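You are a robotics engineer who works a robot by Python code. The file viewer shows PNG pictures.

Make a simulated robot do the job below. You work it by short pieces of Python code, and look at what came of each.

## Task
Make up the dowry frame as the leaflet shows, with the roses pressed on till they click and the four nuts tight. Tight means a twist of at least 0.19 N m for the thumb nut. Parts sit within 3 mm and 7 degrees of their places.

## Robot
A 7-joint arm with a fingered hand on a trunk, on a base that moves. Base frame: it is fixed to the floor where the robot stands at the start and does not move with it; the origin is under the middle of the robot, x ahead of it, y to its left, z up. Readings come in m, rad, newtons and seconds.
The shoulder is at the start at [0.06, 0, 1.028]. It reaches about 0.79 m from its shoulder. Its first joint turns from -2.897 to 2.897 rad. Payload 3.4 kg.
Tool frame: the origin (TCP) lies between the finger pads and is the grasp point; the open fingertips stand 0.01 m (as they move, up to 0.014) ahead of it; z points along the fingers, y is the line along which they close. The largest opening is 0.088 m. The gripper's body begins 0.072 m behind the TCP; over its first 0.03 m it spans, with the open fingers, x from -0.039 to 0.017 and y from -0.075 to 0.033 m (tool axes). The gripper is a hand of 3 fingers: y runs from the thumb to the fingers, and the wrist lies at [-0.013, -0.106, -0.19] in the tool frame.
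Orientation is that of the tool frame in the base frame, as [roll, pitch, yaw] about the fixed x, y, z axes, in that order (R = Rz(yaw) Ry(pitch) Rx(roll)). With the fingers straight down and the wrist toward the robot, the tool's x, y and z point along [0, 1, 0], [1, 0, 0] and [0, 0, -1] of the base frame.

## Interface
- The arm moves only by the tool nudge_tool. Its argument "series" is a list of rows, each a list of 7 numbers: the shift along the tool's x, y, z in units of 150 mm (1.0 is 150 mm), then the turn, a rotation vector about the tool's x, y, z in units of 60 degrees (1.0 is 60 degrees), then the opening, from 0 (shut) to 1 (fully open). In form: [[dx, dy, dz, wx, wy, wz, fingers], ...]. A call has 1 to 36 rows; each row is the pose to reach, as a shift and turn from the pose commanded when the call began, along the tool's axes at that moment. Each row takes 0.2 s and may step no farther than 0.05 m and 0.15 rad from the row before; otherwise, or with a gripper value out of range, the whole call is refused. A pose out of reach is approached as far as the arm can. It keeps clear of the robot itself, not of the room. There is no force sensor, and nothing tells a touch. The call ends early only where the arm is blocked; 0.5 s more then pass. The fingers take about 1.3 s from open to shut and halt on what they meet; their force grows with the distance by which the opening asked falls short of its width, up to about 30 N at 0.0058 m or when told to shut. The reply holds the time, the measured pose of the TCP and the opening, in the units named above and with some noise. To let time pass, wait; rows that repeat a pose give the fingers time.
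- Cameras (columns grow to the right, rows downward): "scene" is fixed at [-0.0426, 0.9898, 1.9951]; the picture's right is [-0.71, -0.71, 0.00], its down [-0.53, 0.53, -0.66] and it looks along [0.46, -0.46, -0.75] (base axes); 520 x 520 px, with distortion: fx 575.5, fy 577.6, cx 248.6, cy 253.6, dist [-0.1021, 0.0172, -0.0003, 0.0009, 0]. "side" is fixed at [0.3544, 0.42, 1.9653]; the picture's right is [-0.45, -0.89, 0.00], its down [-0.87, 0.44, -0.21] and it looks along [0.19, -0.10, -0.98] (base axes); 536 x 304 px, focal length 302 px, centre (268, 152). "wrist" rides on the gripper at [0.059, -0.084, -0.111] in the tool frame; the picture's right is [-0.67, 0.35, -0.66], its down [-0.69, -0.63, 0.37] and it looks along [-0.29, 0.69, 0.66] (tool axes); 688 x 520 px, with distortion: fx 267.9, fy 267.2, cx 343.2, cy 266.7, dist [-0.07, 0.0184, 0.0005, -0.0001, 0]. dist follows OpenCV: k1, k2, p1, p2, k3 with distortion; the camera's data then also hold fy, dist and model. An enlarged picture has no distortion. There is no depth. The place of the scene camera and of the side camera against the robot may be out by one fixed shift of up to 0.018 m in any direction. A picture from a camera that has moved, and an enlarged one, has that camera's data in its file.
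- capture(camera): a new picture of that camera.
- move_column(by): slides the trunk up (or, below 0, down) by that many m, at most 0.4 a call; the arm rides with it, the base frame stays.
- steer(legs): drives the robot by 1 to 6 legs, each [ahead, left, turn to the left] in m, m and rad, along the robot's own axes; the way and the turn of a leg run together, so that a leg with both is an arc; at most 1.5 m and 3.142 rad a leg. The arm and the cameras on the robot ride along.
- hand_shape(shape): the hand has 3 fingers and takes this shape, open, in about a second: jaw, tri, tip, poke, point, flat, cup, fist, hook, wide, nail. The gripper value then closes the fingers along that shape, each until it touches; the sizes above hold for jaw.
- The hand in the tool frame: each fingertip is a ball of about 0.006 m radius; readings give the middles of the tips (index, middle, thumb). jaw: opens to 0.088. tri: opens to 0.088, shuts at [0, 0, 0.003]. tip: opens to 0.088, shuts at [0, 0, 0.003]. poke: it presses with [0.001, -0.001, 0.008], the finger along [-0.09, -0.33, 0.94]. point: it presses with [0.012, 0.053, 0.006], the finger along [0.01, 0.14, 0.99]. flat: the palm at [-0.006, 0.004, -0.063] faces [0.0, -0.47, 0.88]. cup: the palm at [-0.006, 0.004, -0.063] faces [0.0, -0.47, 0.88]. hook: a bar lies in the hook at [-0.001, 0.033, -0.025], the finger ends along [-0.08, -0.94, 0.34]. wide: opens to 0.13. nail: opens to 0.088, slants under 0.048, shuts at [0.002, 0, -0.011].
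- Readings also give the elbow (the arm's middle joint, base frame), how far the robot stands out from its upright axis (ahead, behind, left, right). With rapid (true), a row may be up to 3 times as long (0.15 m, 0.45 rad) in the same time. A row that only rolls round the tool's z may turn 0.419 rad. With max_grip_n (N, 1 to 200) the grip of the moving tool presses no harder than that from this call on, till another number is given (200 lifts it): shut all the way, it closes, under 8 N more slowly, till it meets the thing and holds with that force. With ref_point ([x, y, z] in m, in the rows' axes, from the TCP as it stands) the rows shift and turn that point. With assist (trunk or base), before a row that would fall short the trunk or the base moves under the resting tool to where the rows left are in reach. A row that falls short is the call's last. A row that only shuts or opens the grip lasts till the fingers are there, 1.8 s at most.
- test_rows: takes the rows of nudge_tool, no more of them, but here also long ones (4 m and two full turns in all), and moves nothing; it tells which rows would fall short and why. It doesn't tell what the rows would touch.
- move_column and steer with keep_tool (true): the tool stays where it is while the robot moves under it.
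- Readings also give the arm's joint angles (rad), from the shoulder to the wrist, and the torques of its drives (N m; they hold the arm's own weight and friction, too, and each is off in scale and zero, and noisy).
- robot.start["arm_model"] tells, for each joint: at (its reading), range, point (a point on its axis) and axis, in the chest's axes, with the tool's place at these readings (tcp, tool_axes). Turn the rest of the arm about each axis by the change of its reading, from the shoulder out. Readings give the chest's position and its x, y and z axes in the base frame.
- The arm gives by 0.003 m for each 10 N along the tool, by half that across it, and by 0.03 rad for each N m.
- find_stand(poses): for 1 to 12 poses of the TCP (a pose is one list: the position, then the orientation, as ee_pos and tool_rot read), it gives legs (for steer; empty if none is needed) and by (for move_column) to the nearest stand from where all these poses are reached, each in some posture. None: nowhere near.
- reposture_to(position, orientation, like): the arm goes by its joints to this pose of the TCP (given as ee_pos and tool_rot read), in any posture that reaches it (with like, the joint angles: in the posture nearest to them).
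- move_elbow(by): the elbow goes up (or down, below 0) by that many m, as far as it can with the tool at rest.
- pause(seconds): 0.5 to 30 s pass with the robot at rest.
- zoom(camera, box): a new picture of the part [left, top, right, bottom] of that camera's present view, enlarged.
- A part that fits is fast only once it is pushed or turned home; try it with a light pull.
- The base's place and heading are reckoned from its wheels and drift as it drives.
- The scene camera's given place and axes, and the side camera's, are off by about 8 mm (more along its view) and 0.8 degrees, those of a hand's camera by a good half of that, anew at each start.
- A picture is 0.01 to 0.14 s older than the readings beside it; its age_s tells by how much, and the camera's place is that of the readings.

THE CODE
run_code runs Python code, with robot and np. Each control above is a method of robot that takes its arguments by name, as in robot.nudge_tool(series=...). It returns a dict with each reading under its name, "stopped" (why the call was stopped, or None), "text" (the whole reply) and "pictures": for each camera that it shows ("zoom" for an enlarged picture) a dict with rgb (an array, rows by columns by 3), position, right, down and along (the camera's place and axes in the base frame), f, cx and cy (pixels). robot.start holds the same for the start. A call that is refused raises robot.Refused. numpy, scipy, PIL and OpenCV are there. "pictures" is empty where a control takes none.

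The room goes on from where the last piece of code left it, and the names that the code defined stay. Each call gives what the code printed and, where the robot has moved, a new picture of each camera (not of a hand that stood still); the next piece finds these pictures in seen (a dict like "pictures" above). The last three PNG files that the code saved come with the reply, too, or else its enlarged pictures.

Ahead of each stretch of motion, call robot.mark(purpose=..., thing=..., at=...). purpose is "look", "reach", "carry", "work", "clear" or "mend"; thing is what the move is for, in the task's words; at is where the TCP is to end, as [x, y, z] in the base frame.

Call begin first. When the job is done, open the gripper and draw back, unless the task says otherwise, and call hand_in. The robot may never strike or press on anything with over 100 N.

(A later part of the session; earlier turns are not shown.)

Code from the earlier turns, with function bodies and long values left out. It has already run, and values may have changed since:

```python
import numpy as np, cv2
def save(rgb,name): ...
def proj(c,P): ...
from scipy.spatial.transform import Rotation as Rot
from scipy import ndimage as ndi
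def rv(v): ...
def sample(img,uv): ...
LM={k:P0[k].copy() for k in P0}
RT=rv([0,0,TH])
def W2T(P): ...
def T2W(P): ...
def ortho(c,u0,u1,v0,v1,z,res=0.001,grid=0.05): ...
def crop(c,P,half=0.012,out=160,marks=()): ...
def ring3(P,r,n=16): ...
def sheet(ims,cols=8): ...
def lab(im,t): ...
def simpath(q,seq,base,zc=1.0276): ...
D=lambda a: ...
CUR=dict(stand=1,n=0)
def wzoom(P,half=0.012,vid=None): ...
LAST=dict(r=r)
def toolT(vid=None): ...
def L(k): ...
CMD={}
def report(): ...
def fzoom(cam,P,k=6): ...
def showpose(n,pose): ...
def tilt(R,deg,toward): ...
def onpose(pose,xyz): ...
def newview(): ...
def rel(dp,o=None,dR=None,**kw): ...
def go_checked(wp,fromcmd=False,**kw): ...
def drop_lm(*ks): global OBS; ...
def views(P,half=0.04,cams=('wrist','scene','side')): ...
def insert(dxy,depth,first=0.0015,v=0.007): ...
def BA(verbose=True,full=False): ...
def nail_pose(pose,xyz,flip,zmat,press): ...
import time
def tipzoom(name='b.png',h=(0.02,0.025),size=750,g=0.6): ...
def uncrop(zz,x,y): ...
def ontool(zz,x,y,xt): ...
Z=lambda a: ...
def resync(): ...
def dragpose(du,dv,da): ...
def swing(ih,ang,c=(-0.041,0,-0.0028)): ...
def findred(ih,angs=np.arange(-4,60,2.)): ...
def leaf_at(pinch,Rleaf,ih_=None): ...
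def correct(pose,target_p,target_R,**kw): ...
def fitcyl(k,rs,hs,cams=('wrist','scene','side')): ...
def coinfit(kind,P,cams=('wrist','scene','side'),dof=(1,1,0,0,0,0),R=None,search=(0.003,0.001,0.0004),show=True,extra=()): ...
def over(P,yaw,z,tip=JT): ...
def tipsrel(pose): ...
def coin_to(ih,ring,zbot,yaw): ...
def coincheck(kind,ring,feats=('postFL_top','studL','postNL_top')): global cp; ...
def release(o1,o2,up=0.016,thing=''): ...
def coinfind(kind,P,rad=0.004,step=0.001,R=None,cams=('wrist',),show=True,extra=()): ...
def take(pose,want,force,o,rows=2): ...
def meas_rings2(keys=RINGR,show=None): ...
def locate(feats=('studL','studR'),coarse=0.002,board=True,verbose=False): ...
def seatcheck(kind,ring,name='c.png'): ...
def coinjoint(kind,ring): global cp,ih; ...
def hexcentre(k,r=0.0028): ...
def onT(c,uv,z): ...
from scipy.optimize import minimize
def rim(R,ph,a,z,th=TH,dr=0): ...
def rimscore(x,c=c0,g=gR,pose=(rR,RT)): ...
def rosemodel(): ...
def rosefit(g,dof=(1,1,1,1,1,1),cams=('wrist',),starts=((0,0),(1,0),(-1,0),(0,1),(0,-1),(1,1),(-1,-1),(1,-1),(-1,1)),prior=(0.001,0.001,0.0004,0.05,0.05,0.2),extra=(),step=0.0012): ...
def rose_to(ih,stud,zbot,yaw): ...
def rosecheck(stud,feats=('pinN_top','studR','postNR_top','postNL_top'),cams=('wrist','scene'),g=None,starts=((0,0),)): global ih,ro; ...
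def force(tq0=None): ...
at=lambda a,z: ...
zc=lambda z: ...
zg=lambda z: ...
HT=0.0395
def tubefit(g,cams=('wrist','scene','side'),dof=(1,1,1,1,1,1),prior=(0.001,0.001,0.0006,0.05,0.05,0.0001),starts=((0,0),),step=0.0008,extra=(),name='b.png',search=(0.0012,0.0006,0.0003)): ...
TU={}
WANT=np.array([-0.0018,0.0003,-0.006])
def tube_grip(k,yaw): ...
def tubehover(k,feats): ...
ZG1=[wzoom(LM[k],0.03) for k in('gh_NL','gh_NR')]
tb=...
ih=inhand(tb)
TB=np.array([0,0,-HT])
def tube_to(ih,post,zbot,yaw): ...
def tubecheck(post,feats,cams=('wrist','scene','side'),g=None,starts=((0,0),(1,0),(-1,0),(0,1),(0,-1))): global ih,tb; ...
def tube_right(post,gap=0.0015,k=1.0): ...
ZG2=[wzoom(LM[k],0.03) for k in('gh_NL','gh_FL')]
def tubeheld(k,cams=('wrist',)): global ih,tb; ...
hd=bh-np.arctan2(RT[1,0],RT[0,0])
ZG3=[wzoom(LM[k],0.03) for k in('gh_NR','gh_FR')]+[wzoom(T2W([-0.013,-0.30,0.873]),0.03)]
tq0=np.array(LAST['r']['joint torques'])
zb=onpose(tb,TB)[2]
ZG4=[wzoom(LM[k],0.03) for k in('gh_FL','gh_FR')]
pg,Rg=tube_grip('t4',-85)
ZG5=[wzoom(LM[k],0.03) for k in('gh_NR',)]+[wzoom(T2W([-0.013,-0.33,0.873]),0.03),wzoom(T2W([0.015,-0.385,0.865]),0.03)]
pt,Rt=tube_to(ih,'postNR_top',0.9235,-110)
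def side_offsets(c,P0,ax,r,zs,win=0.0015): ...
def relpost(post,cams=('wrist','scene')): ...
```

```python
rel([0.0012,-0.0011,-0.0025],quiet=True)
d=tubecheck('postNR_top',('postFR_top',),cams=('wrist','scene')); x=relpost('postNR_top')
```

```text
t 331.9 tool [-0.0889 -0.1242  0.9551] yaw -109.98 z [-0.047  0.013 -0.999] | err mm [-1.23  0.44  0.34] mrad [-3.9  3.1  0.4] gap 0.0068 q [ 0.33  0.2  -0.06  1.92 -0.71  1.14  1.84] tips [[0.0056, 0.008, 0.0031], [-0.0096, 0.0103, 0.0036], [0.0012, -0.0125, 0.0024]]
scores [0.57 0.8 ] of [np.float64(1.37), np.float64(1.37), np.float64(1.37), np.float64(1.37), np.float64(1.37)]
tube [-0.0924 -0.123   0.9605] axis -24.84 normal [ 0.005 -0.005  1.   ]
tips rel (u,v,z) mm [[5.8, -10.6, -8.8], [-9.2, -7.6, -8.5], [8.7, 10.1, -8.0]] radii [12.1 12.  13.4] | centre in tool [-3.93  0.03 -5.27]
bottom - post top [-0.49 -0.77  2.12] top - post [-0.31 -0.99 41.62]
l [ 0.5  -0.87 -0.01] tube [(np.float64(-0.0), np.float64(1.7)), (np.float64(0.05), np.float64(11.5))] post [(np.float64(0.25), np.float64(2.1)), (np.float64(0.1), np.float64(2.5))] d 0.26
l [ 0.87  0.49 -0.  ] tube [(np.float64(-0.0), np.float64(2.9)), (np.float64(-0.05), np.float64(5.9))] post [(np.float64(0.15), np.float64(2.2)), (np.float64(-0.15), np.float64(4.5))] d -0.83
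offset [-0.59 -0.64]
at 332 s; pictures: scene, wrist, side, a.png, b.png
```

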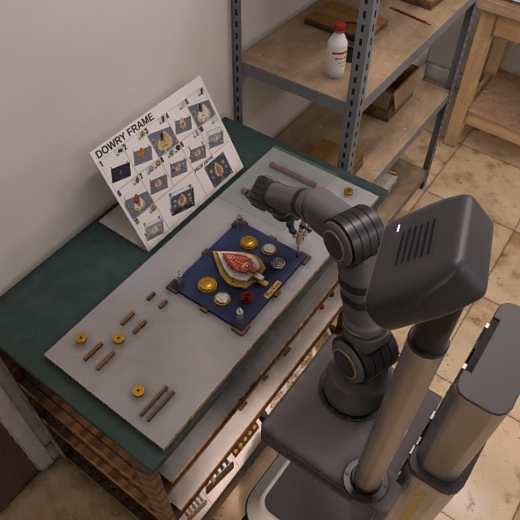

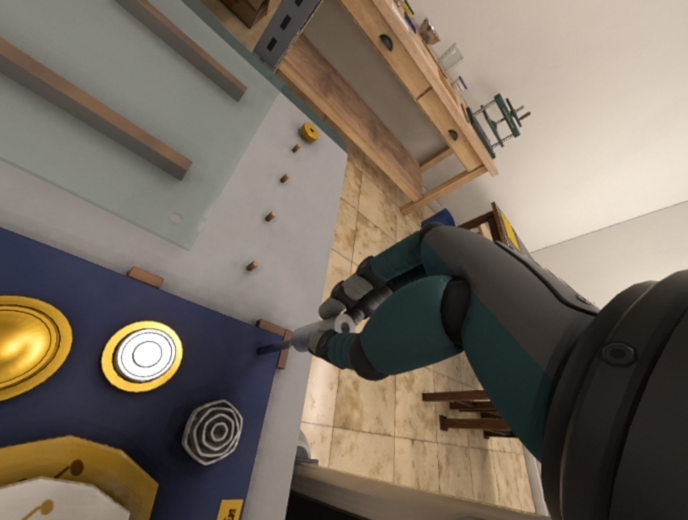

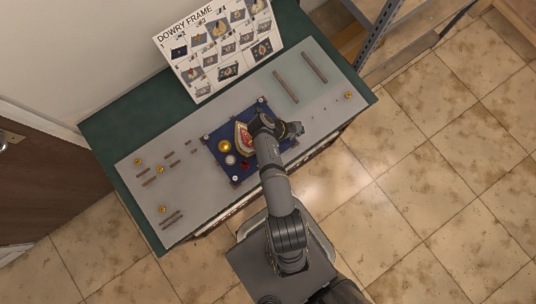

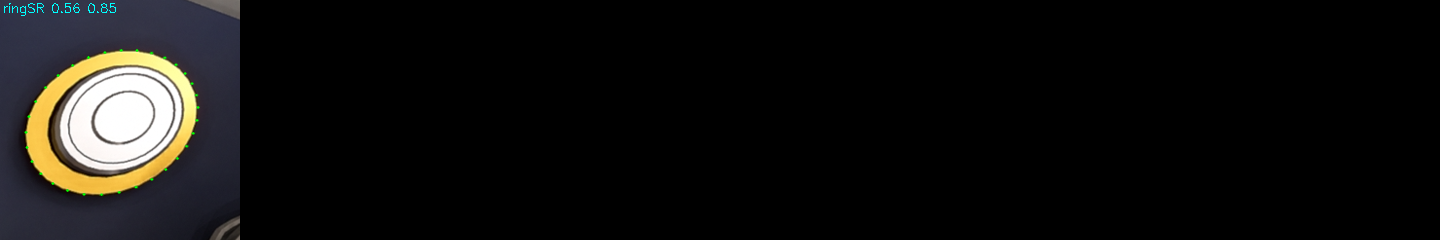

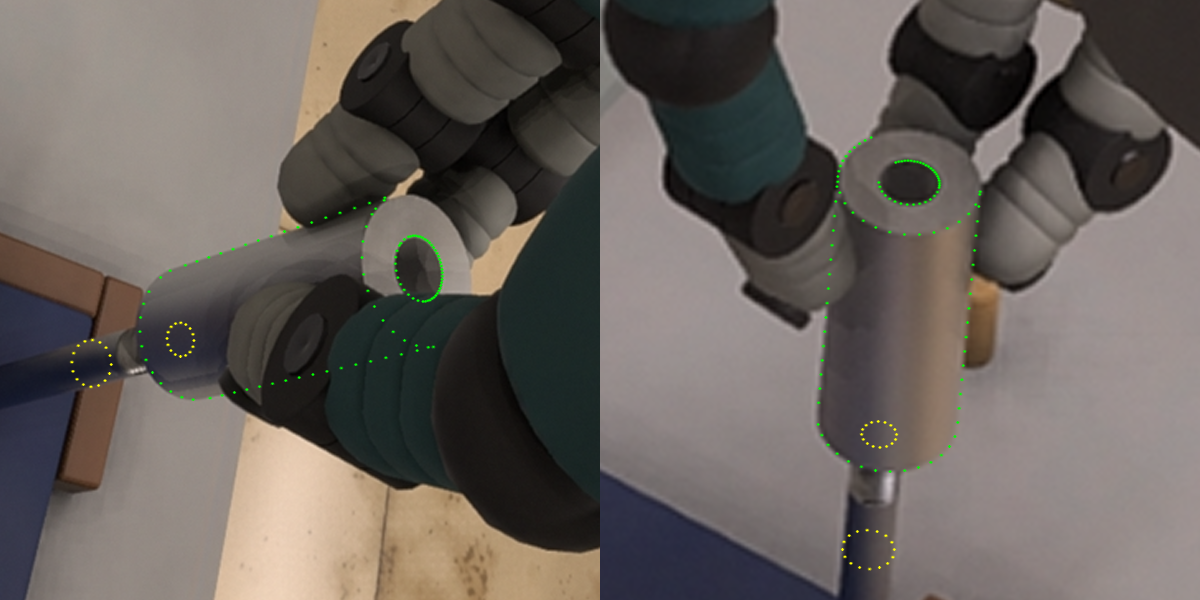

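```python
tq0=np.array(LAST['r']['joint torques'])
insert([0.0005,0.0003],0.009,first=0.001,v=0.005)
d=tubecheck('postNR_top',('postFR_top',),cams=('wrist','scene')); force(tq0)
```

```text
t 333.1 tool [-0.0878 -0.1243  0.9455] yaw -110.02 z [-0.047  0.013 -0.999] | err mm [-0.59  0.08 -0.23] mrad [-3.3  3.3 -0.3] gap 0.0068 q [ 0.33  0.22 -0.07  1.92 -0.72  1.12  1.87] tips [[0.0052, 0.007, 0.0029], [-0.0096, 0.0103, 0.0036], [0.0012, -0.0125, 0.0024]]
scores [0.61 0.8 ] of [np.float64(1.41), np.float64(1.41), np.float64(1.41), np.float64(1.41), np.float64(1.41)]
tube [-0.0912 -0.123   0.951 ] axis -24.87 normal [ 0.013 -0.018  1.   ]
tips rel (u,v,z) mm [[5.7, -9.6, -8.6], [-9.3, -7.6, -8.5], [8.7, 10.1, -7.9]] radii [11.2 12.  13.3] | centre in tool [-3.9  -0.03 -5.25]
bottom - post top [ 0.36 -0.27 -7.47] top - post [ 0.89 -0.99 32.02]
force on tool [ 2.7 -0.5  0.2] moment [ 0.24  0.52 -0.33] dtq [ 0.   -0.38 -0.3   0.54 -0.11 -0.06  0.01]
at 333 s; pictures: scene, wrist, side, a.png, b.png
```

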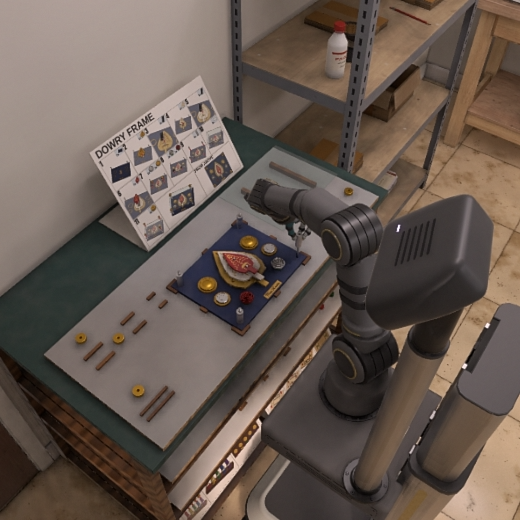

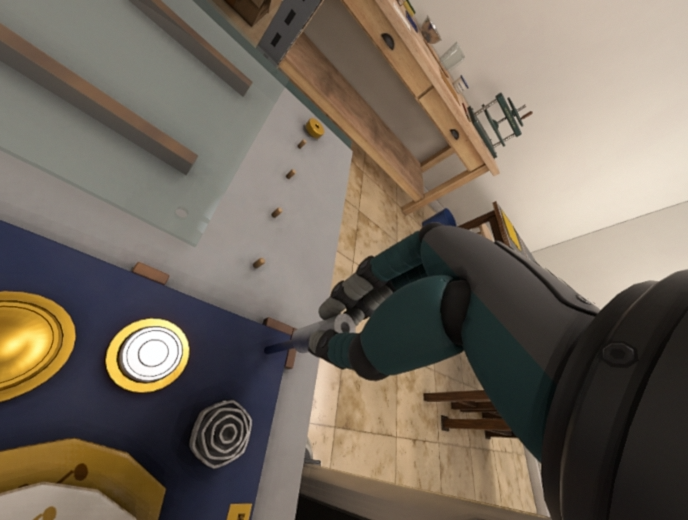

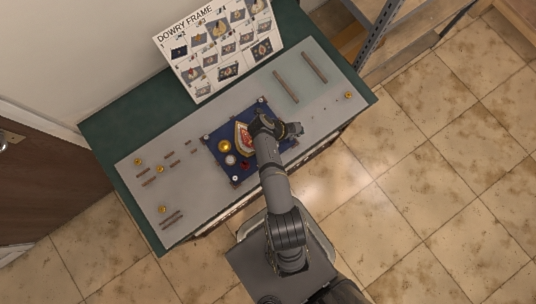

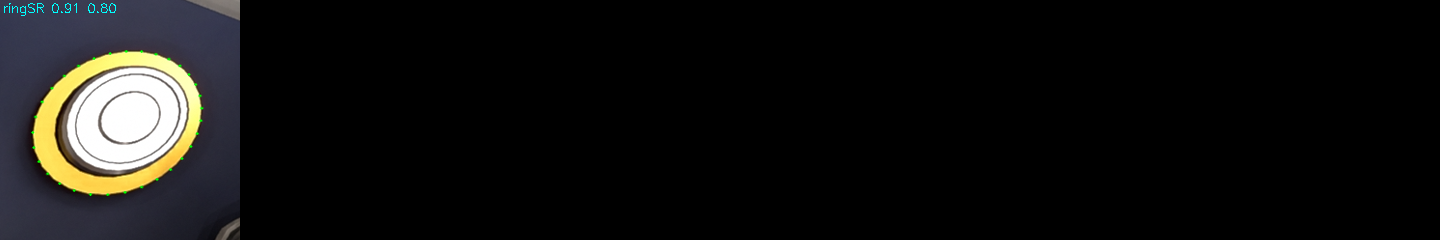

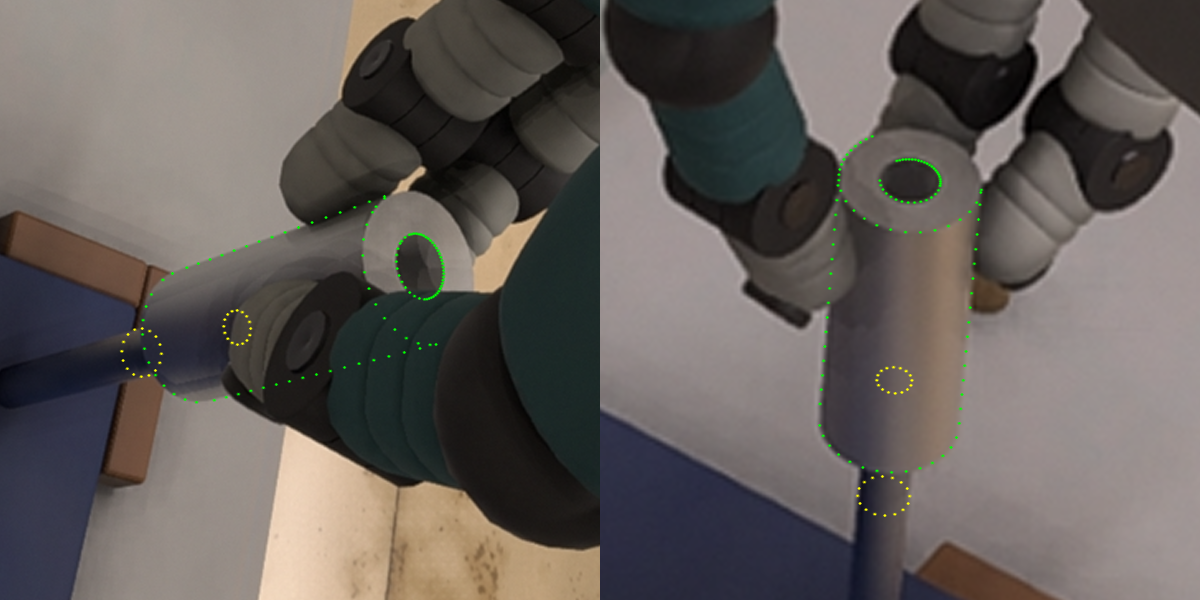

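```python
insert([-0.0005,0.0006],0.0445,first=0.006,v=0.016)
d=tubecheck('postNR_top',('postNR_top','nut4'),cams=('wrist','scene')); force(tq0); zb=onpose(tb,TB)[2]; print('bottom z',zb)
```

```text
t 334.5 tool [-0.0883 -0.1243  0.9017] yaw -110.01 z [-0.048  0.014 -0.999] | err mm [-0.65 -0.54  0.4 ] mrad [-3.1  3.9 -0.1] gap 0.007 q [ 0.38  0.31 -0.01  1.97 -0.78  1.03  1.98] tips [[0.0052, 0.007, 0.0029], [-0.0096, 0.0103, 0.0036], [0.0012, -0.0125, 0.0024]]
scores [0.45 0.64] of [np.float64(1.09), np.float64(1.09), np.float64(1.09), np.float64(1.09), np.float64(1.09)]
tube [-0.0921 -0.1226  0.9071] axis -24.87 normal [-0.004 -0.004  1.   ]
tips rel (u,v,z) mm [[6.1, -10.0, -8.5], [-8.9, -8.1, -8.5], [9.1, 9.7, -7.9]] radii [11.8 12.  13.3] | centre in tool [-4.41 -0.28 -5.21]
bottom - post top [  0.08  -0.43 -51.33] top - post [ -0.06  -0.59 -11.83]
force on tool [3.8 0.1 0.1] moment [ 0.19  0.82 -0.5 ] dtq [ 0.37 -0.5  -0.58  0.73 -0.19 -0.14  0.02]
bottom z 0.867570829641647
at 335 s; pictures: scene, wrist, side, a.png, b.png
```

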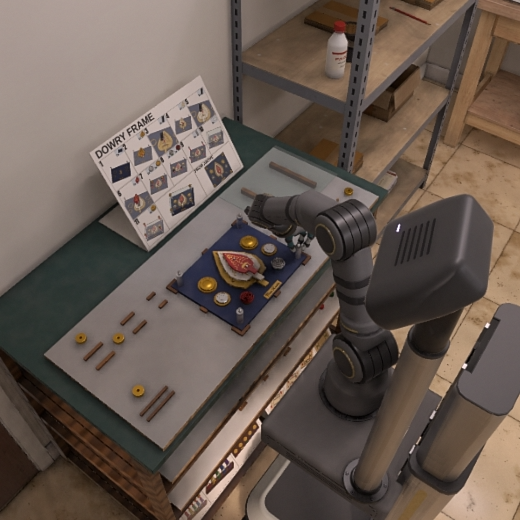

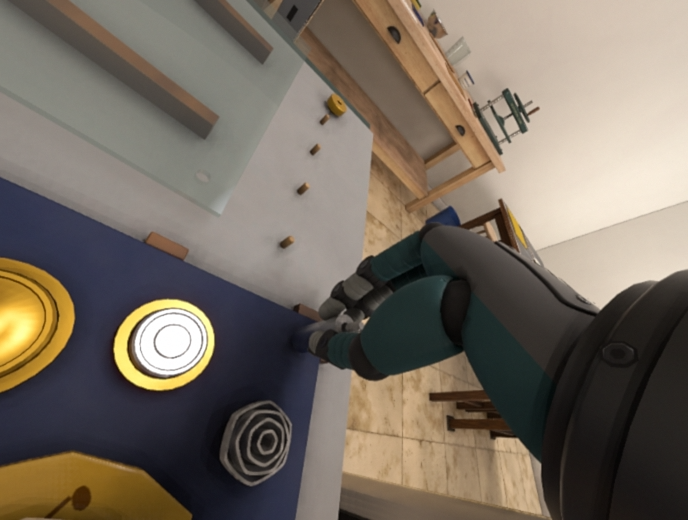

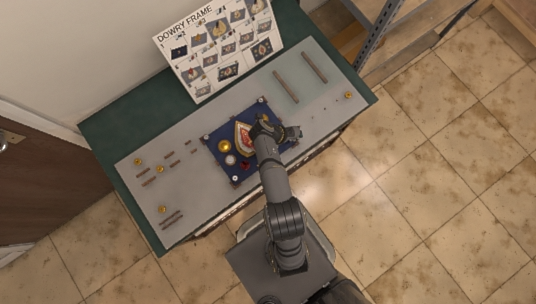

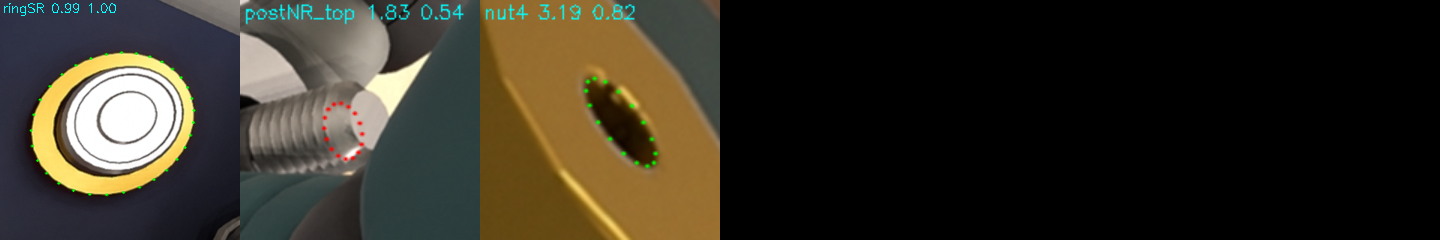

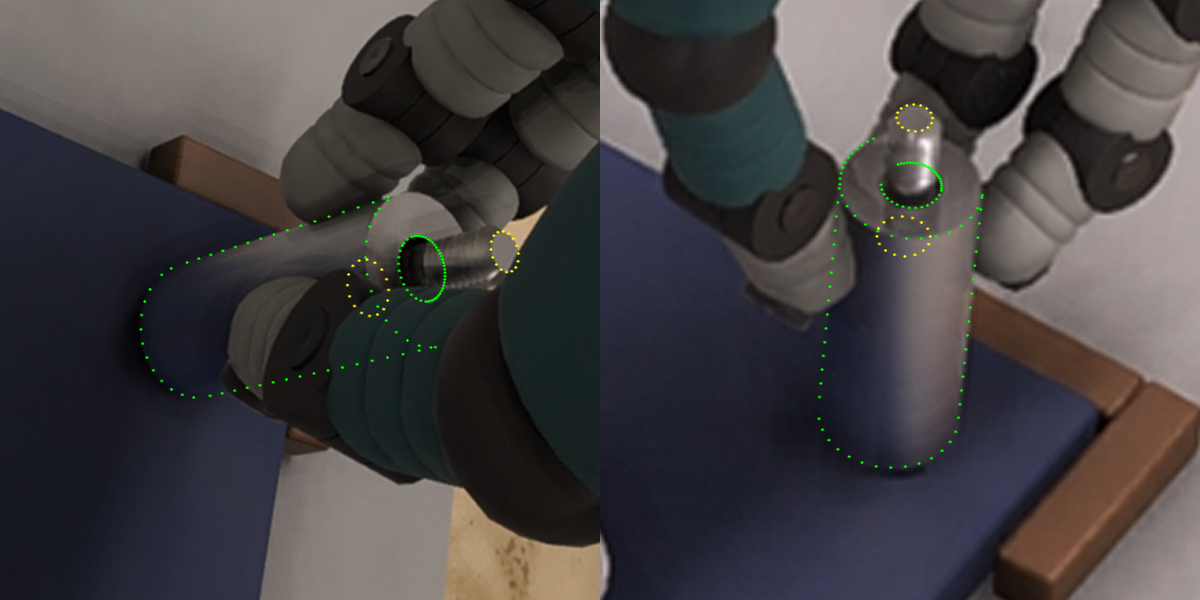

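```python
print({k:L(k).round(4) for k in LM if k.startswith('gh')})
ims=[]
def gc(c,k,half=0.022): return lab(crop(c,LM[k],half,450,[(ring3(LM[k],0.004,24),(0,255,0))]),k)
ZG6=[wzoom(LM['gh_NL'],0.02),wzoom(LM['gh_NR'],0.02)]; VG6=CUR['vid']
for c,k in [(ZG1[0],'gh_NL'),(ZG2[0],'gh_NL'),(ZG6[0],'gh_NL'),(ZG5[0],'gh_NR'),(ZG3[0],'gh_NR'),(ZG4[0],'gh_FL'),(fzoom('side',LM['gh_NR']),'gh_NR'),(fzoom('side',LM['gh_FL']),'gh_FL')]:
    if c is not None: ims.append(gc(c,k))
save(sheet(ims,4),'a.png')
save(sheet([ZG3[2]['rgb'],ZG5[1]['rgb'],ZG5[2]['rgb']],3),'b.png')
```

```text
{'gh_NL': array([ 0.0023, -0.1877,  0.8752]), 'gh_NR': array([ 0.0009, -0.4315,  0.8752]), 'gh_FR': array([ 0.1852, -0.4332,  0.8752]), 'gh_FL': array([ 0.187 , -0.1894,  0.8751])}
at 335 s; pictures: a.png
```

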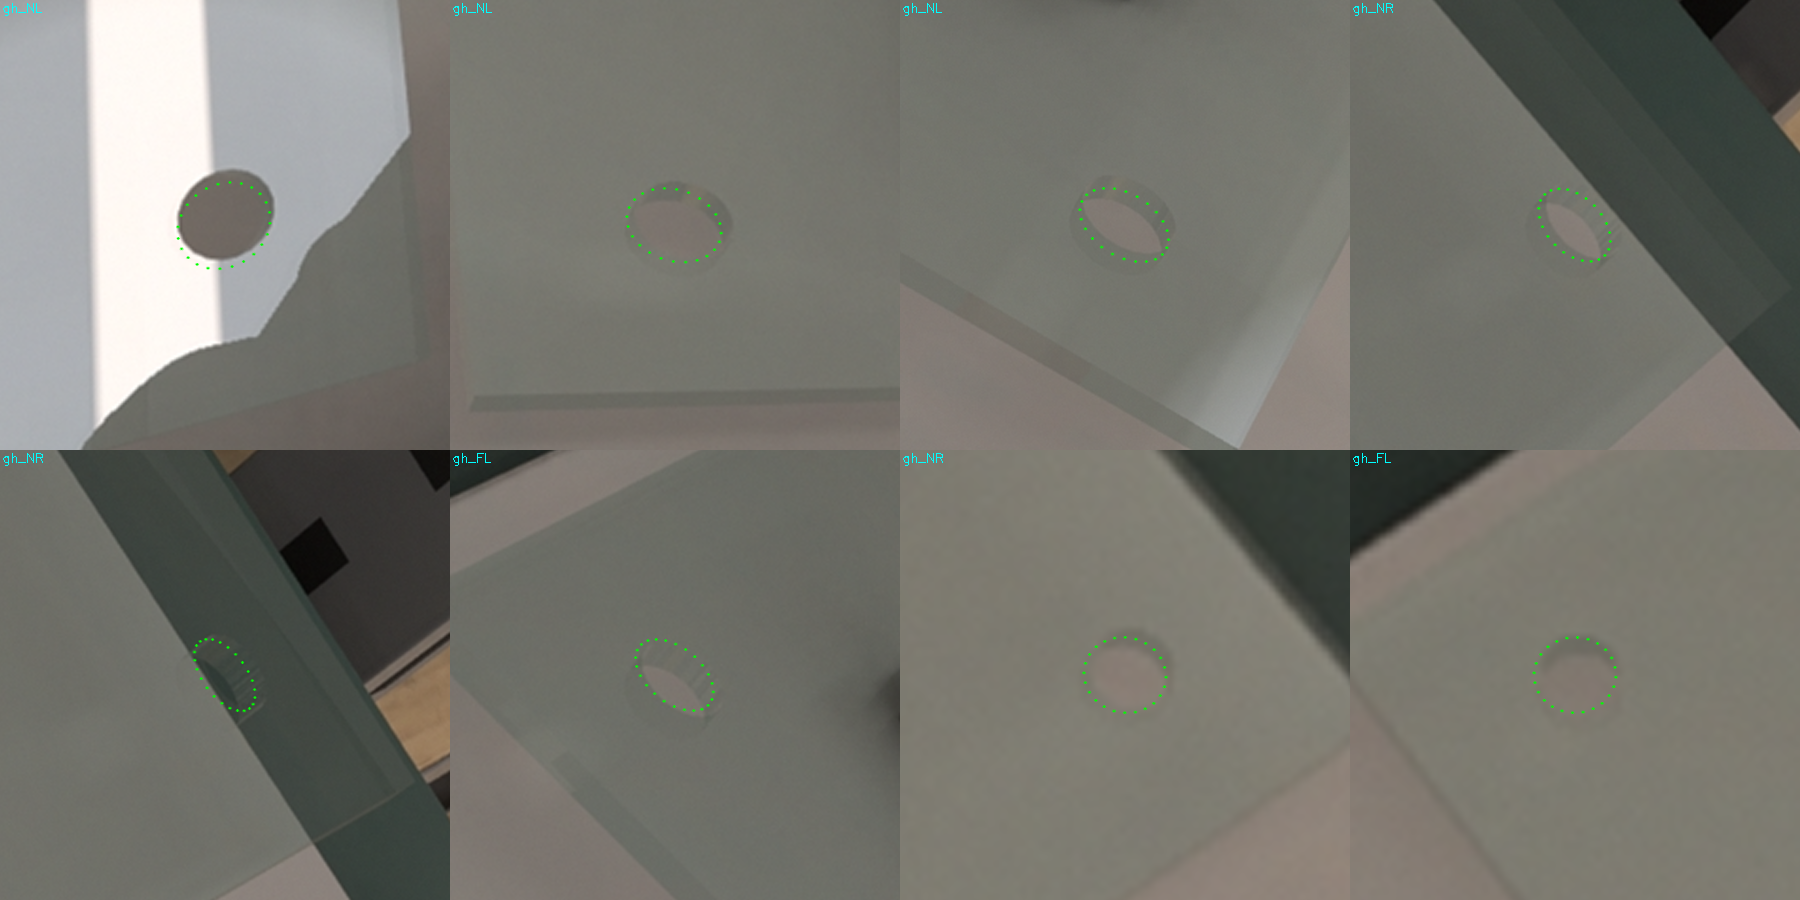

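```python
def stretch(im,lo=2,hi=98):
    f=ndi.gaussian_filter(im.astype(float),(0.8,0.8,0)); a=np.percentile(f,lo,axis=(0,1)); b=np.percentile(f,hi,axis=(0,1)); return np.clip((f-a)/(b-a+1e-6)*255,0,255).astype(np.uint8)
def tint(im):
    f=ndi.gaussian_filter(im.astype(float),(1,1,0)); t=np.log(f[...,1]+5)-np.log(f[...,0]+5); a,b=np.percentile(t,[2,98]); return np.repeat(np.clip((t-a)/(b-a+1e-9)*255,0,255).astype(np.uint8)[...,None],3,2)
def oc(c,k,z=0.8752,h=0.022,res=0.0001,f=tint):
    p=L(k); im=f(ortho(c,p[0]-h,p[0]+h,p[1]-h,p[1]+h,z,res,0))[:440,:440].copy()
    for g in np.arange(-0.02,0.0201,0.005):
        x=int(round((h-g)/res)); cv2.line(im,(x,0),(x,8),(255,0,0),1); cv2.line(im,(0,x),(8,x),(255,0,0),1)
    cv2.circle(im,(220,220),43,(0,255,0),1); return lab(im,k)
ims=[oc(fzoom('side',LM[k]),k) for k in('gh_FL','gh_FR','gh_NL','gh_NR')]+[oc(ZG4[0],'gh_FL'),oc(ZG2[0],'gh_NL'),oc(ZG6[0],'gh_NL'),oc(ZG1[0],'gh_NL',f=stretch)]
save(sheet(ims,4),'a.png')
```

```text
at 335 s; pictures: a.png
```

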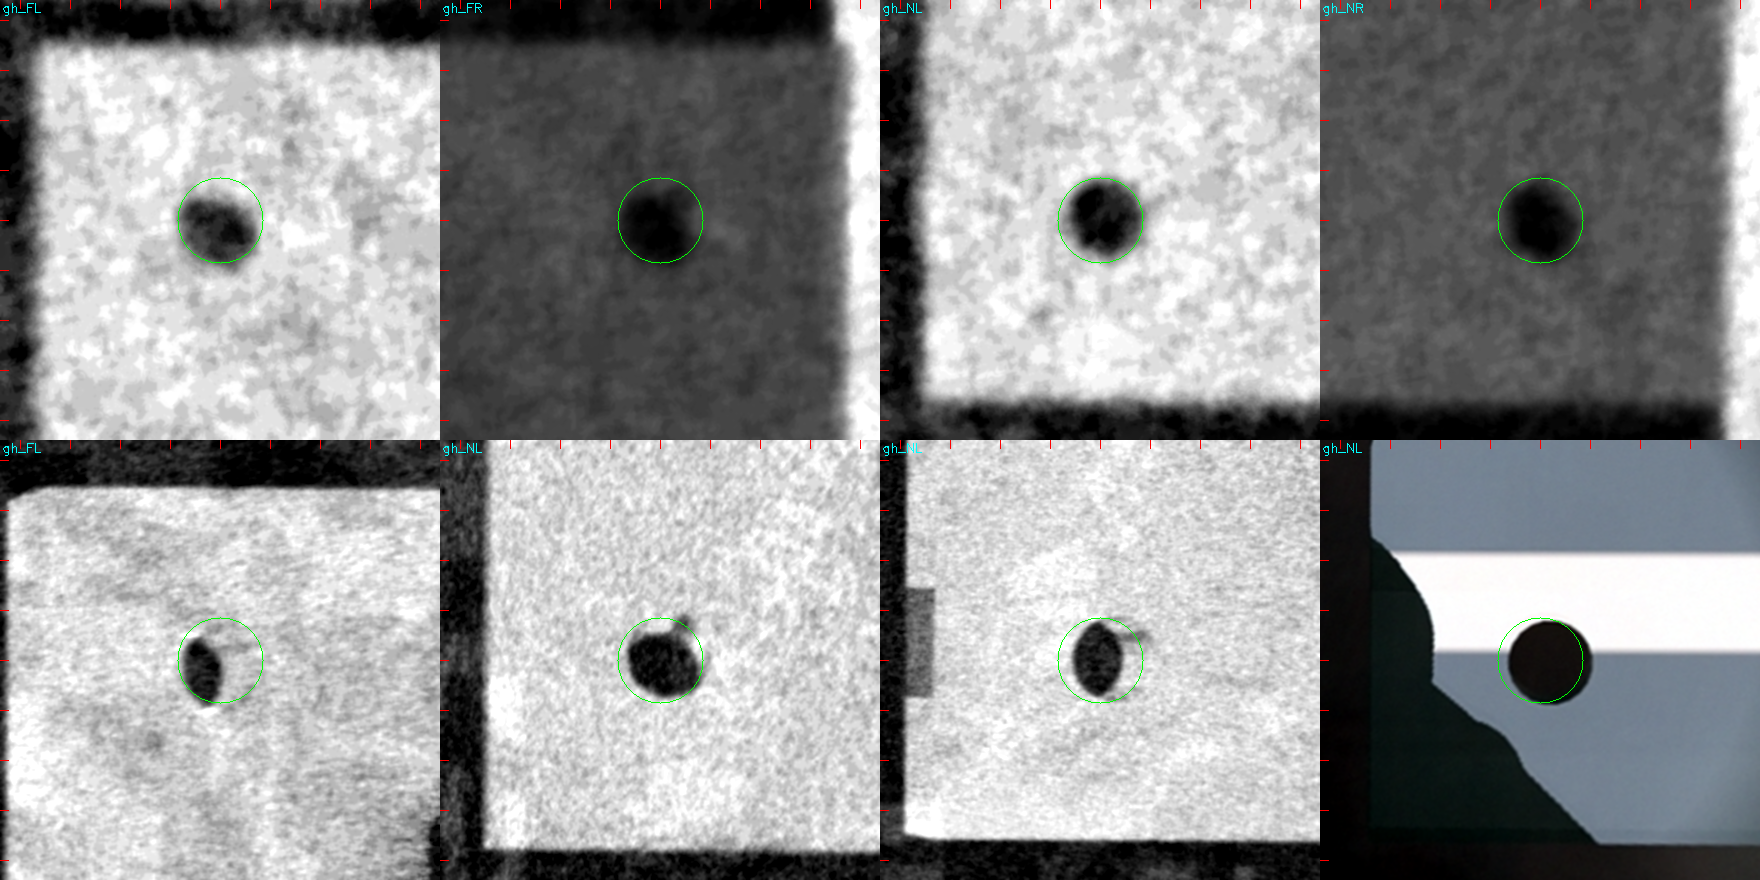

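```python
p,R=toolT(); pw,Rw=T2W(p),RT@R
def toolortho(c,x,y0=-0.085,y1=0.065,z0=-0.11,z1=0.02,res=0.0002):
    ys=np.arange(y0,y1,res); zs=np.arange(z0,z1,res); Zg,Yg=np.meshgrid(zs,ys,indexing='ij')
    P=pw+np.stack([np.full_like(Yg,x),Yg,Zg],-1).reshape(-1,3)@Rw.T; uv=proj(c,P).reshape(*Yg.shape,2).astype(np.float32)-0.5
    im=cv2.remap(c['rgb'],uv[...,0],uv[...,1],cv2.INTER_CUBIC); im=np.clip(255*(im/255.)**0.7,0,255).astype(np.uint8); ov=im.copy()
    for g in np.arange(-0.11,0.07,0.01):
        a=int(round((g-y0)/res)); b=int(round((g-z0)/res)); cv2.line(ov,(a,0),(a,2000),(0,255,255),1); cv2.line(ov,(0,b),(2000,b),(0,255,255),1)
    im=cv2.addWeighted(im,0.8,ov,0.2,0)
    for g in np.arange(-0.11,0.07,0.01):
        cv2.putText(im,f'{g*1000:.0f}',(int((g-y0)/res)+2,12),0,0.4,(255,255,0),1); cv2.putText(im,f'{g*1000:.0f}',(2,int((g-z0)/res)-2),0,0.4,(255,255,0),1)
    return im
cS=fzoom('scene',pw+Rw@[0,0,-0.03],6); cD=fzoom('side',pw+Rw@[0,0,-0.03],6); cW=wzoom(pw+Rw@[0,0.015,-0.02],0.05)
print('view dirs in tool',[(Rw.T@(pw-c['position'])/np.linalg.norm(pw-c['position'])).round(2) for c in(cS,cD,cW)])
save(sheet([toolortho(cS,-0.011),toolortho(cW,0.007)],2),'a.png')
pegs=[]
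cp_=wzoom(T2W([-0.0662,-0.2494,0.862]),0.015); P=T2W([-0.0662,-0.2494,0.8565])
save(sheet([crop(cp_,P+[0,0,0.005],0.015,500,[(ring3(P,0.003,16),(0,255,0)),(ring3(P+[0,0,0.010],0.003,16),(255,0,0))])]+[crop(c,T2W([-0.0665,-0.3093,0.862]),0.015,500,[(ring3(T2W([-0.0665,-0.3093,0.8565]),0.003,16),(0,255,0)),(ring3(T2W([-0.0665,-0.3093,0.8665]),0.003,16),(255,0,0))]) for c in [fzoom('scene',T2W([-0.0665,-0.3093,0.862]))]],2),'b.png')
```

```text
view dirs in tool [array([0.54, 0.43, 0.72]), array([0.27, 0.14, 0.95]), array([-0.4 ,  0.54,  0.74])]
at 335 s; pictures: a.png, b.png
```

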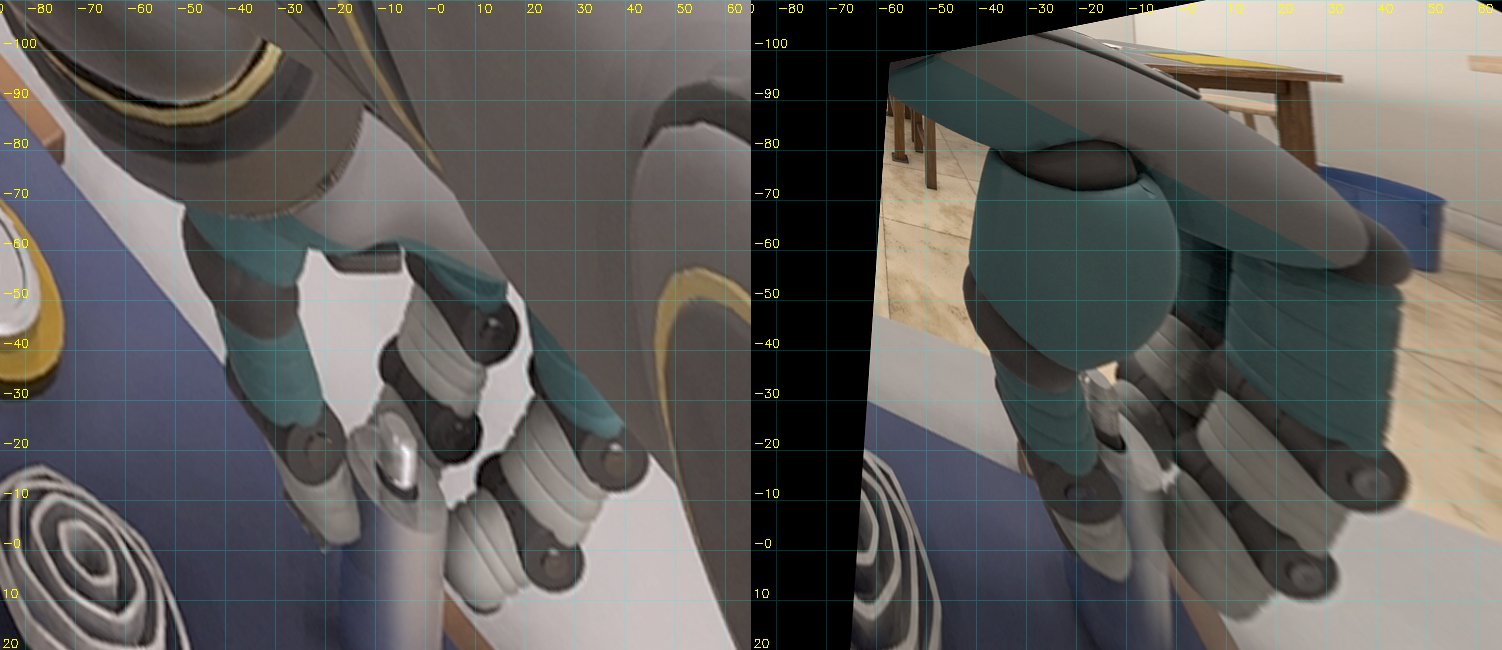

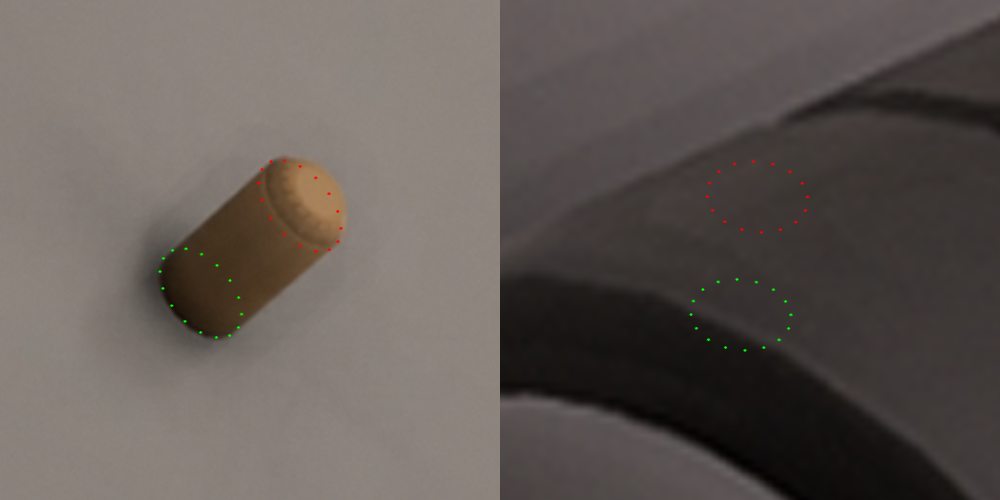

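```python
release(0.28,0.35,0.018,'tube'); newview(); locate(('postNR_top','nut4'))
p,R=toolT(); pw,Rw=T2W(p),RT@R
cS=fzoom('scene',pw+Rw@[0,0,-0.03],6); cW=wzoom(pw+Rw@[0,0.02,-0.02],0.05)
save(sheet([toolortho(cS,-0.0175),toolortho(cW,0.0135)],2),'a.png')
RG=lambda phi:tilt(D(-180),90-phi,0)
q=np.array(LAST['r']['joint angles']); cp=W2T(np.array(LAST['r']['chest position'])); BASE=(cp[0],cp[1],hd); print(cp)
simpath(q,[([-0.088,-0.125,0.95],D(-115)),([-0.05,-0.22,0.95],tilt(D(-150),15,0)),([-0.017,-0.311,0.90],RG(55)),([-0.017,-0.311,0.877],RG(55)),([0.01,-0.311,0.88],RG(40)),([0.005,-0.311,0.905],RG(20)),([-0.01,-0.311,1.0],RG(25)),([-0.02,-0.311,1.07],RG(30)),([-0.02,-0.29,1.11],RG(30)),([-0.02,-0.15,1.11],RG(30)),([-0.005,0,1.10],RG(30)),([-0.06,0,1.0],RG(30)),([-0.092,0,0.9075],RG(33)),([-0.115,0,0.9075],RG(45))],BASE,cp[2])
```

```text
t 336.8 tool [-0.0887 -0.1244  0.9198] yaw -110.0 z [-0.046  0.014 -0.999] | err mm [-1.04 -0.6   0.6 ] mrad [-2.5  2.4  0.1] gap 0.0304 q [ 0.38  0.27 -0.01  1.96 -0.76  1.07  1.93] tips [[0.0061, 0.0211, 0.0031], [-0.0088, 0.021, 0.0035], [-0.0001, -0.0217, 0.0027]]
[-0.45393668  0.12091382  1.02903009]
[-0.088 -0.125  0.95 ] [ 0.39  0.21 -0.01  1.93 -0.72  1.15  1.96] 0.0
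[-0.05 -0.22  0.95] [ 0.56  0.55 -0.1   1.39 -0.4   1.29  2.14] 0.0
[-0.017 -0.311  0.9  ] [ 0.85  0.99 -0.04  0.77  0.    1.4   2.27] 0.0
[-0.017 -0.311  0.877] [ 0.85  1.01 -0.04  0.81  0.    1.34  2.27] 0.0
[ 0.01  -0.311  0.88 ] [0.94 0.92 0.07 1.01 0.14 1.07 2.18] 0.0
[ 0.005 -0.311  0.905] [1.21 0.78 0.29 1.33 0.41 0.78 1.85] 0.0
[-0.01  -0.311  1.   ] [1.16 0.64 0.22 1.19 0.31 1.07 2.03] 0.0
[-0.02  -0.311  1.07 ] [1.1  0.65 0.18 0.91 0.23 1.36 2.15] 0.0
[-0.02 -0.29  1.11] [1.08 0.58 0.18 0.88 0.22 1.44 2.2 ] 0.0
[-0.02 -0.15  1.11] [1.01 0.08 0.25 1.57 0.27 1.21 2.32] 0.0
[-0.005  0.     1.1  ] [ 0.86 -0.21  0.43  1.89  0.28  1.09  2.63] 0.0
[-0.06  0.    1.  ] [ 0.83 -0.34  0.33  2.33  0.41  0.82  2.4 ] 0.0
[-0.092  0.     0.908] [ 0.82 -0.22  0.32  2.55  0.47  0.54  2.27] 0.0
[-0.115  0.     0.908] [ 0.89 -0.21  0.41  2.46  0.21  0.75  2.51] 0.0
at 337 s; pictures: scene, wrist, side, a.png
```

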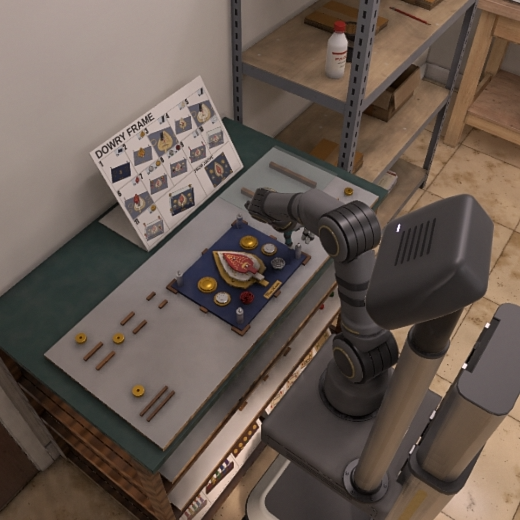

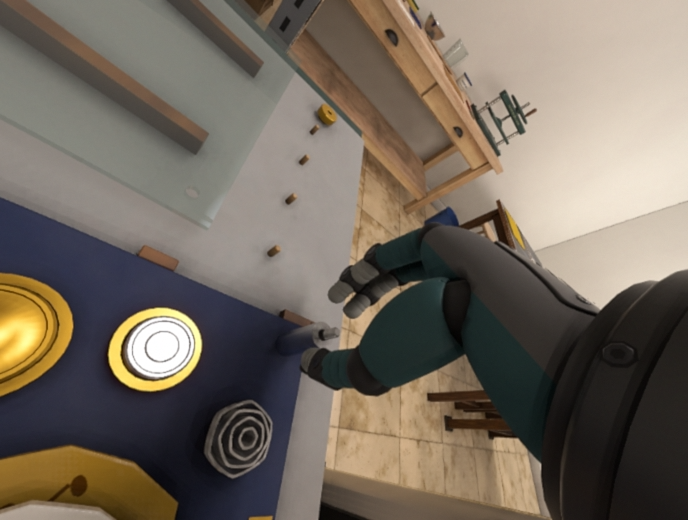

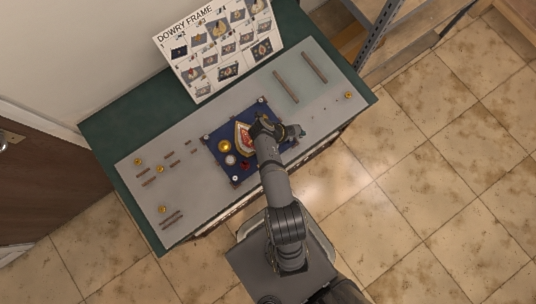

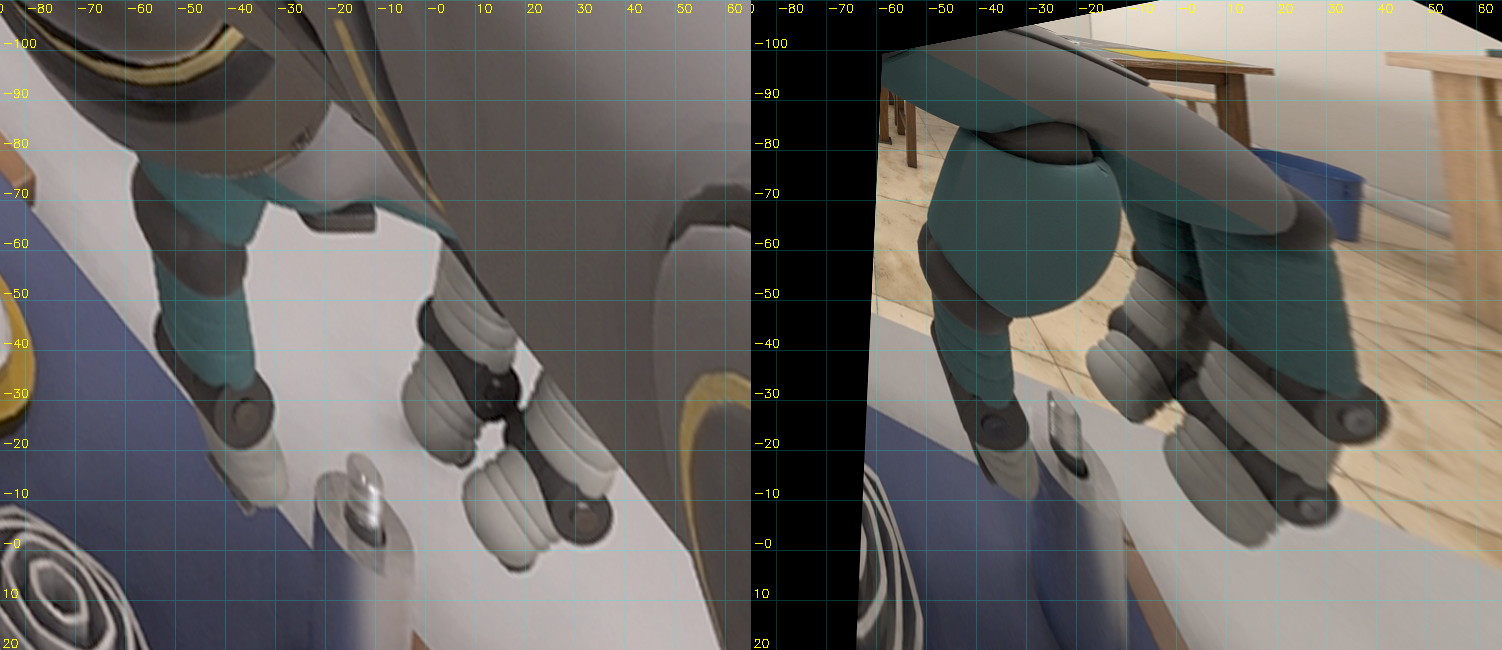

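```python
GA,GB,GT,GH=0.110,0.140,0.003,0.0042
HOL={'NL':(-0.092,0.122),'NR':(-0.092,-0.122),'FL':(0.092,0.122),'FR':(0.092,-0.122)}
def tintval(c,sg=1.0):
    if '_t' not in c:
        f=ndi.gaussian_filter(c['rgb'].astype(float),(sg,sg,0)); c['_t']=np.log(f[...,1]+5)-np.log(f[...,0]+5)
    return c['_t']
def gl_hit(c,uv,pose):
    "signed distance (m, + inside) of the rays through uv from the glass's silhouette"
    d=np.c_[(uv[:,0]-c['cx'])/c['f'],(uv[:,1]-c['cy'])/c['f'],np.ones(len(uv))]@np.array([c['right'],c['down'],c['along']]); d=d@pose[1]; o=pose[1].T@(c['position']-pose[0]); S=[]
    for z in(0,-GT/2,-GT):
        P=o[:2]+d[:,:2]*((z-o[2])/d[:,2:]); s=np.minimum(GA-np.abs(P[:,0]),GB-np.abs(P[:,1])); S.append(np.minimum(s,np.hypot(np.abs(P[:,0])-0.092,np.abs(P[:,1])-0.122)-GH))
    return np.max(S,0)
def gl_patches(c,pose,w=0.003,seg=0.008):
    "pixel patches along the outline and at the holes"
    H,W=c['rgb'].shape[:2]; C=[(x,y,-GT/2,0.0062) for x,y in HOL.values()]
    for s in np.arange(-GA+seg/2,GA,seg): C+=[(s,GB,-GT/2,w*1.6),(s,-GB,-GT/2,w*1.6)]
    for s in np.arange(-GB+seg/2,GB,seg): C+=[(GA,s,-GT/2,w*1.6),(-GA,s,-GT/2,w*1.6)]
    out=[]; t=tintval(c)
    for x,y,z,r in C:
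        P=pose[0]+pose[1]@[x,y,z]; dz=(P-c['position'])@c['along']
        if dz<0.03: continue
        u,v=proj(c,P)[0]; rp=r*c['f']/dz
        if not(rp<u<W-rp and rp<v<H-rp): continue
        st=max(1,int(rp/9)); U,V=np.meshgrid(np.arange(int(u-rp),int(u+rp)+1,st),np.arange(int(v-rp),int(v+rp)+1,st)); m=(U-u)**2+(V-v)**2<rp*rp; U=U[m].clip(0,W-1);V=V[m].clip(0,H-1)
        out.append((np.c_[U+0.5,V+0.5],t[V,U],(x,y),max(1.6*dz/c['f'],0.00025)))
    return out
def glassfit(cs,pose,dof=(1,1,1,1,1,1),prior=(0.003,0.003,0.003,0.03,0.03,0.03),ws=(0.004,0.003),soft=(3,1),minq=0.45,verbose=True,extra=None):
    pin=pose; dd=np.array(dof,float)
    for w,sf in zip(ws,soft):
        D_=[]
        for c in cs:
            ps=gl_patches(c,pose,w)
            if ps: D_.append((c,np.vstack([p[0] for p in ps]),np.concatenate([p[1]-p[1].mean() for p in ps]),np.concatenate([np.full(len(p[1]),i) for i,p in enumerate(ps)]),np.concatenate([np.full(len(p[1]),p[3]) for p in ps]),ps))
        def mk(x): return pose[0]+RT@(x[:3]*dd[:3]),rv(RT@(x[3:]*dd[3:]))@pose[1]
        def corr(g):
            o=[]
            for c,uv,t,ix,sg,ps in D_:
                m=np.tanh(gl_hit(c,uv,g)/(sg*sf)); n=np.bincount(ix); m=m-(np.bincount(ix,m)/n)[ix]
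                o.append(np.bincount(ix,m*t)/np.sqrt((np.bincount(ix,m*m)+1e-3*n)*(np.bincount(ix,t*t)+1e-6*n)))
            return np.concatenate(o)
        def cost(x):
            g=mk(x); r=np.abs(corr(g)); e=np.r_[RT.T@(g[0]-pin[0]),RT.T@Rot.from_matrix(g[1]@pin[1].T).as_rotvec()]/np.array(prior)
            return np.sum(np.log(1.02-r**2))+0.5*e@e+(extra(g) if extra else 0)
        sc=np.array([0.001]*3+[0.008]*3); act=dd>0
        def full(y): x=np.zeros(6); x[act]=y*sc[act]; return x
        f=minimize(lambda y:cost(full(y)),np.zeros(act.sum()),method='Powell',options=dict(xtol=0.02,ftol=1e-4,maxfev=700)); g=mk(full(f.x)); r=corr(g); pose=g
    if verbose: print('patches',len(r),'good',int((np.abs(r)>0.8).sum()),'cost',round(f.fun,1)); showpose('glass',pose)
    return pose
from scipy.optimize import minimize
def gl_outline(pose,z=0.0,step=0.004):
    Q=[[s,sg*GB,z] for s in np.arange(-GA,GA+1e-6,step) for sg in(-1,1)]+[[sg*GA,s,z] for s in np.arange(-GB,GB+1e-6,step) for sg in(-1,1)]
    Q=np.vstack([Q]+[ring3([x,y,z],GH,12) for x,y in HOL.values()]); return pose[0]+Q@pose[1].T
def gl_views(pose,cams=('scene','side')):
    cs=[]
    for cam in cams:
        for x,y in HOL.values():
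            P=pose[0]+pose[1]@[x*0.8,y*0.8,0]; c=wzoom(pose[0]+pose[1]@[x,y,0],0.04) if cam=='wrist' else fzoom(cam,P)
            if c is not None: c['_k']=(cam,x,y); cs.append(c)
    return cs
def gl_show(cs,pose,name='b.png',half=0.028,size=440,f=None,extra=()):
    ims=[]
    for c in cs:
        cam,x,y=c['_k']; P=pose[0]+pose[1]@[x,y,0]; c2=dict(c)
        if f is not None: c2['rgb']=f(c['rgb'])
        ims.append(lab(crop(c2,P,half,size,[(gl_outline(pose),(0,255,0))]+list(extra)),f'{cam} {x} {y}'))
    save(sheet(ims,4),name)
gl=(T2W([0.0936,-0.3108,0.8752]),RT@Z(-0.33))
cs=gl_views(gl,('side','scene','wrist')); t0=time.time()
gl=glassfit(cs,gl,dof=(1,1,1,0,0,1)); print(time.time()-t0); gl_show(cs,gl,f=tint)
```

```text
patches 466 good 377 cost -1076.2
glass [ 0.0937 -0.3105  0.8767] axis -0.41 normal [0. 0. 1.]
14.721046447753906
at 337 s; pictures: b.png
```

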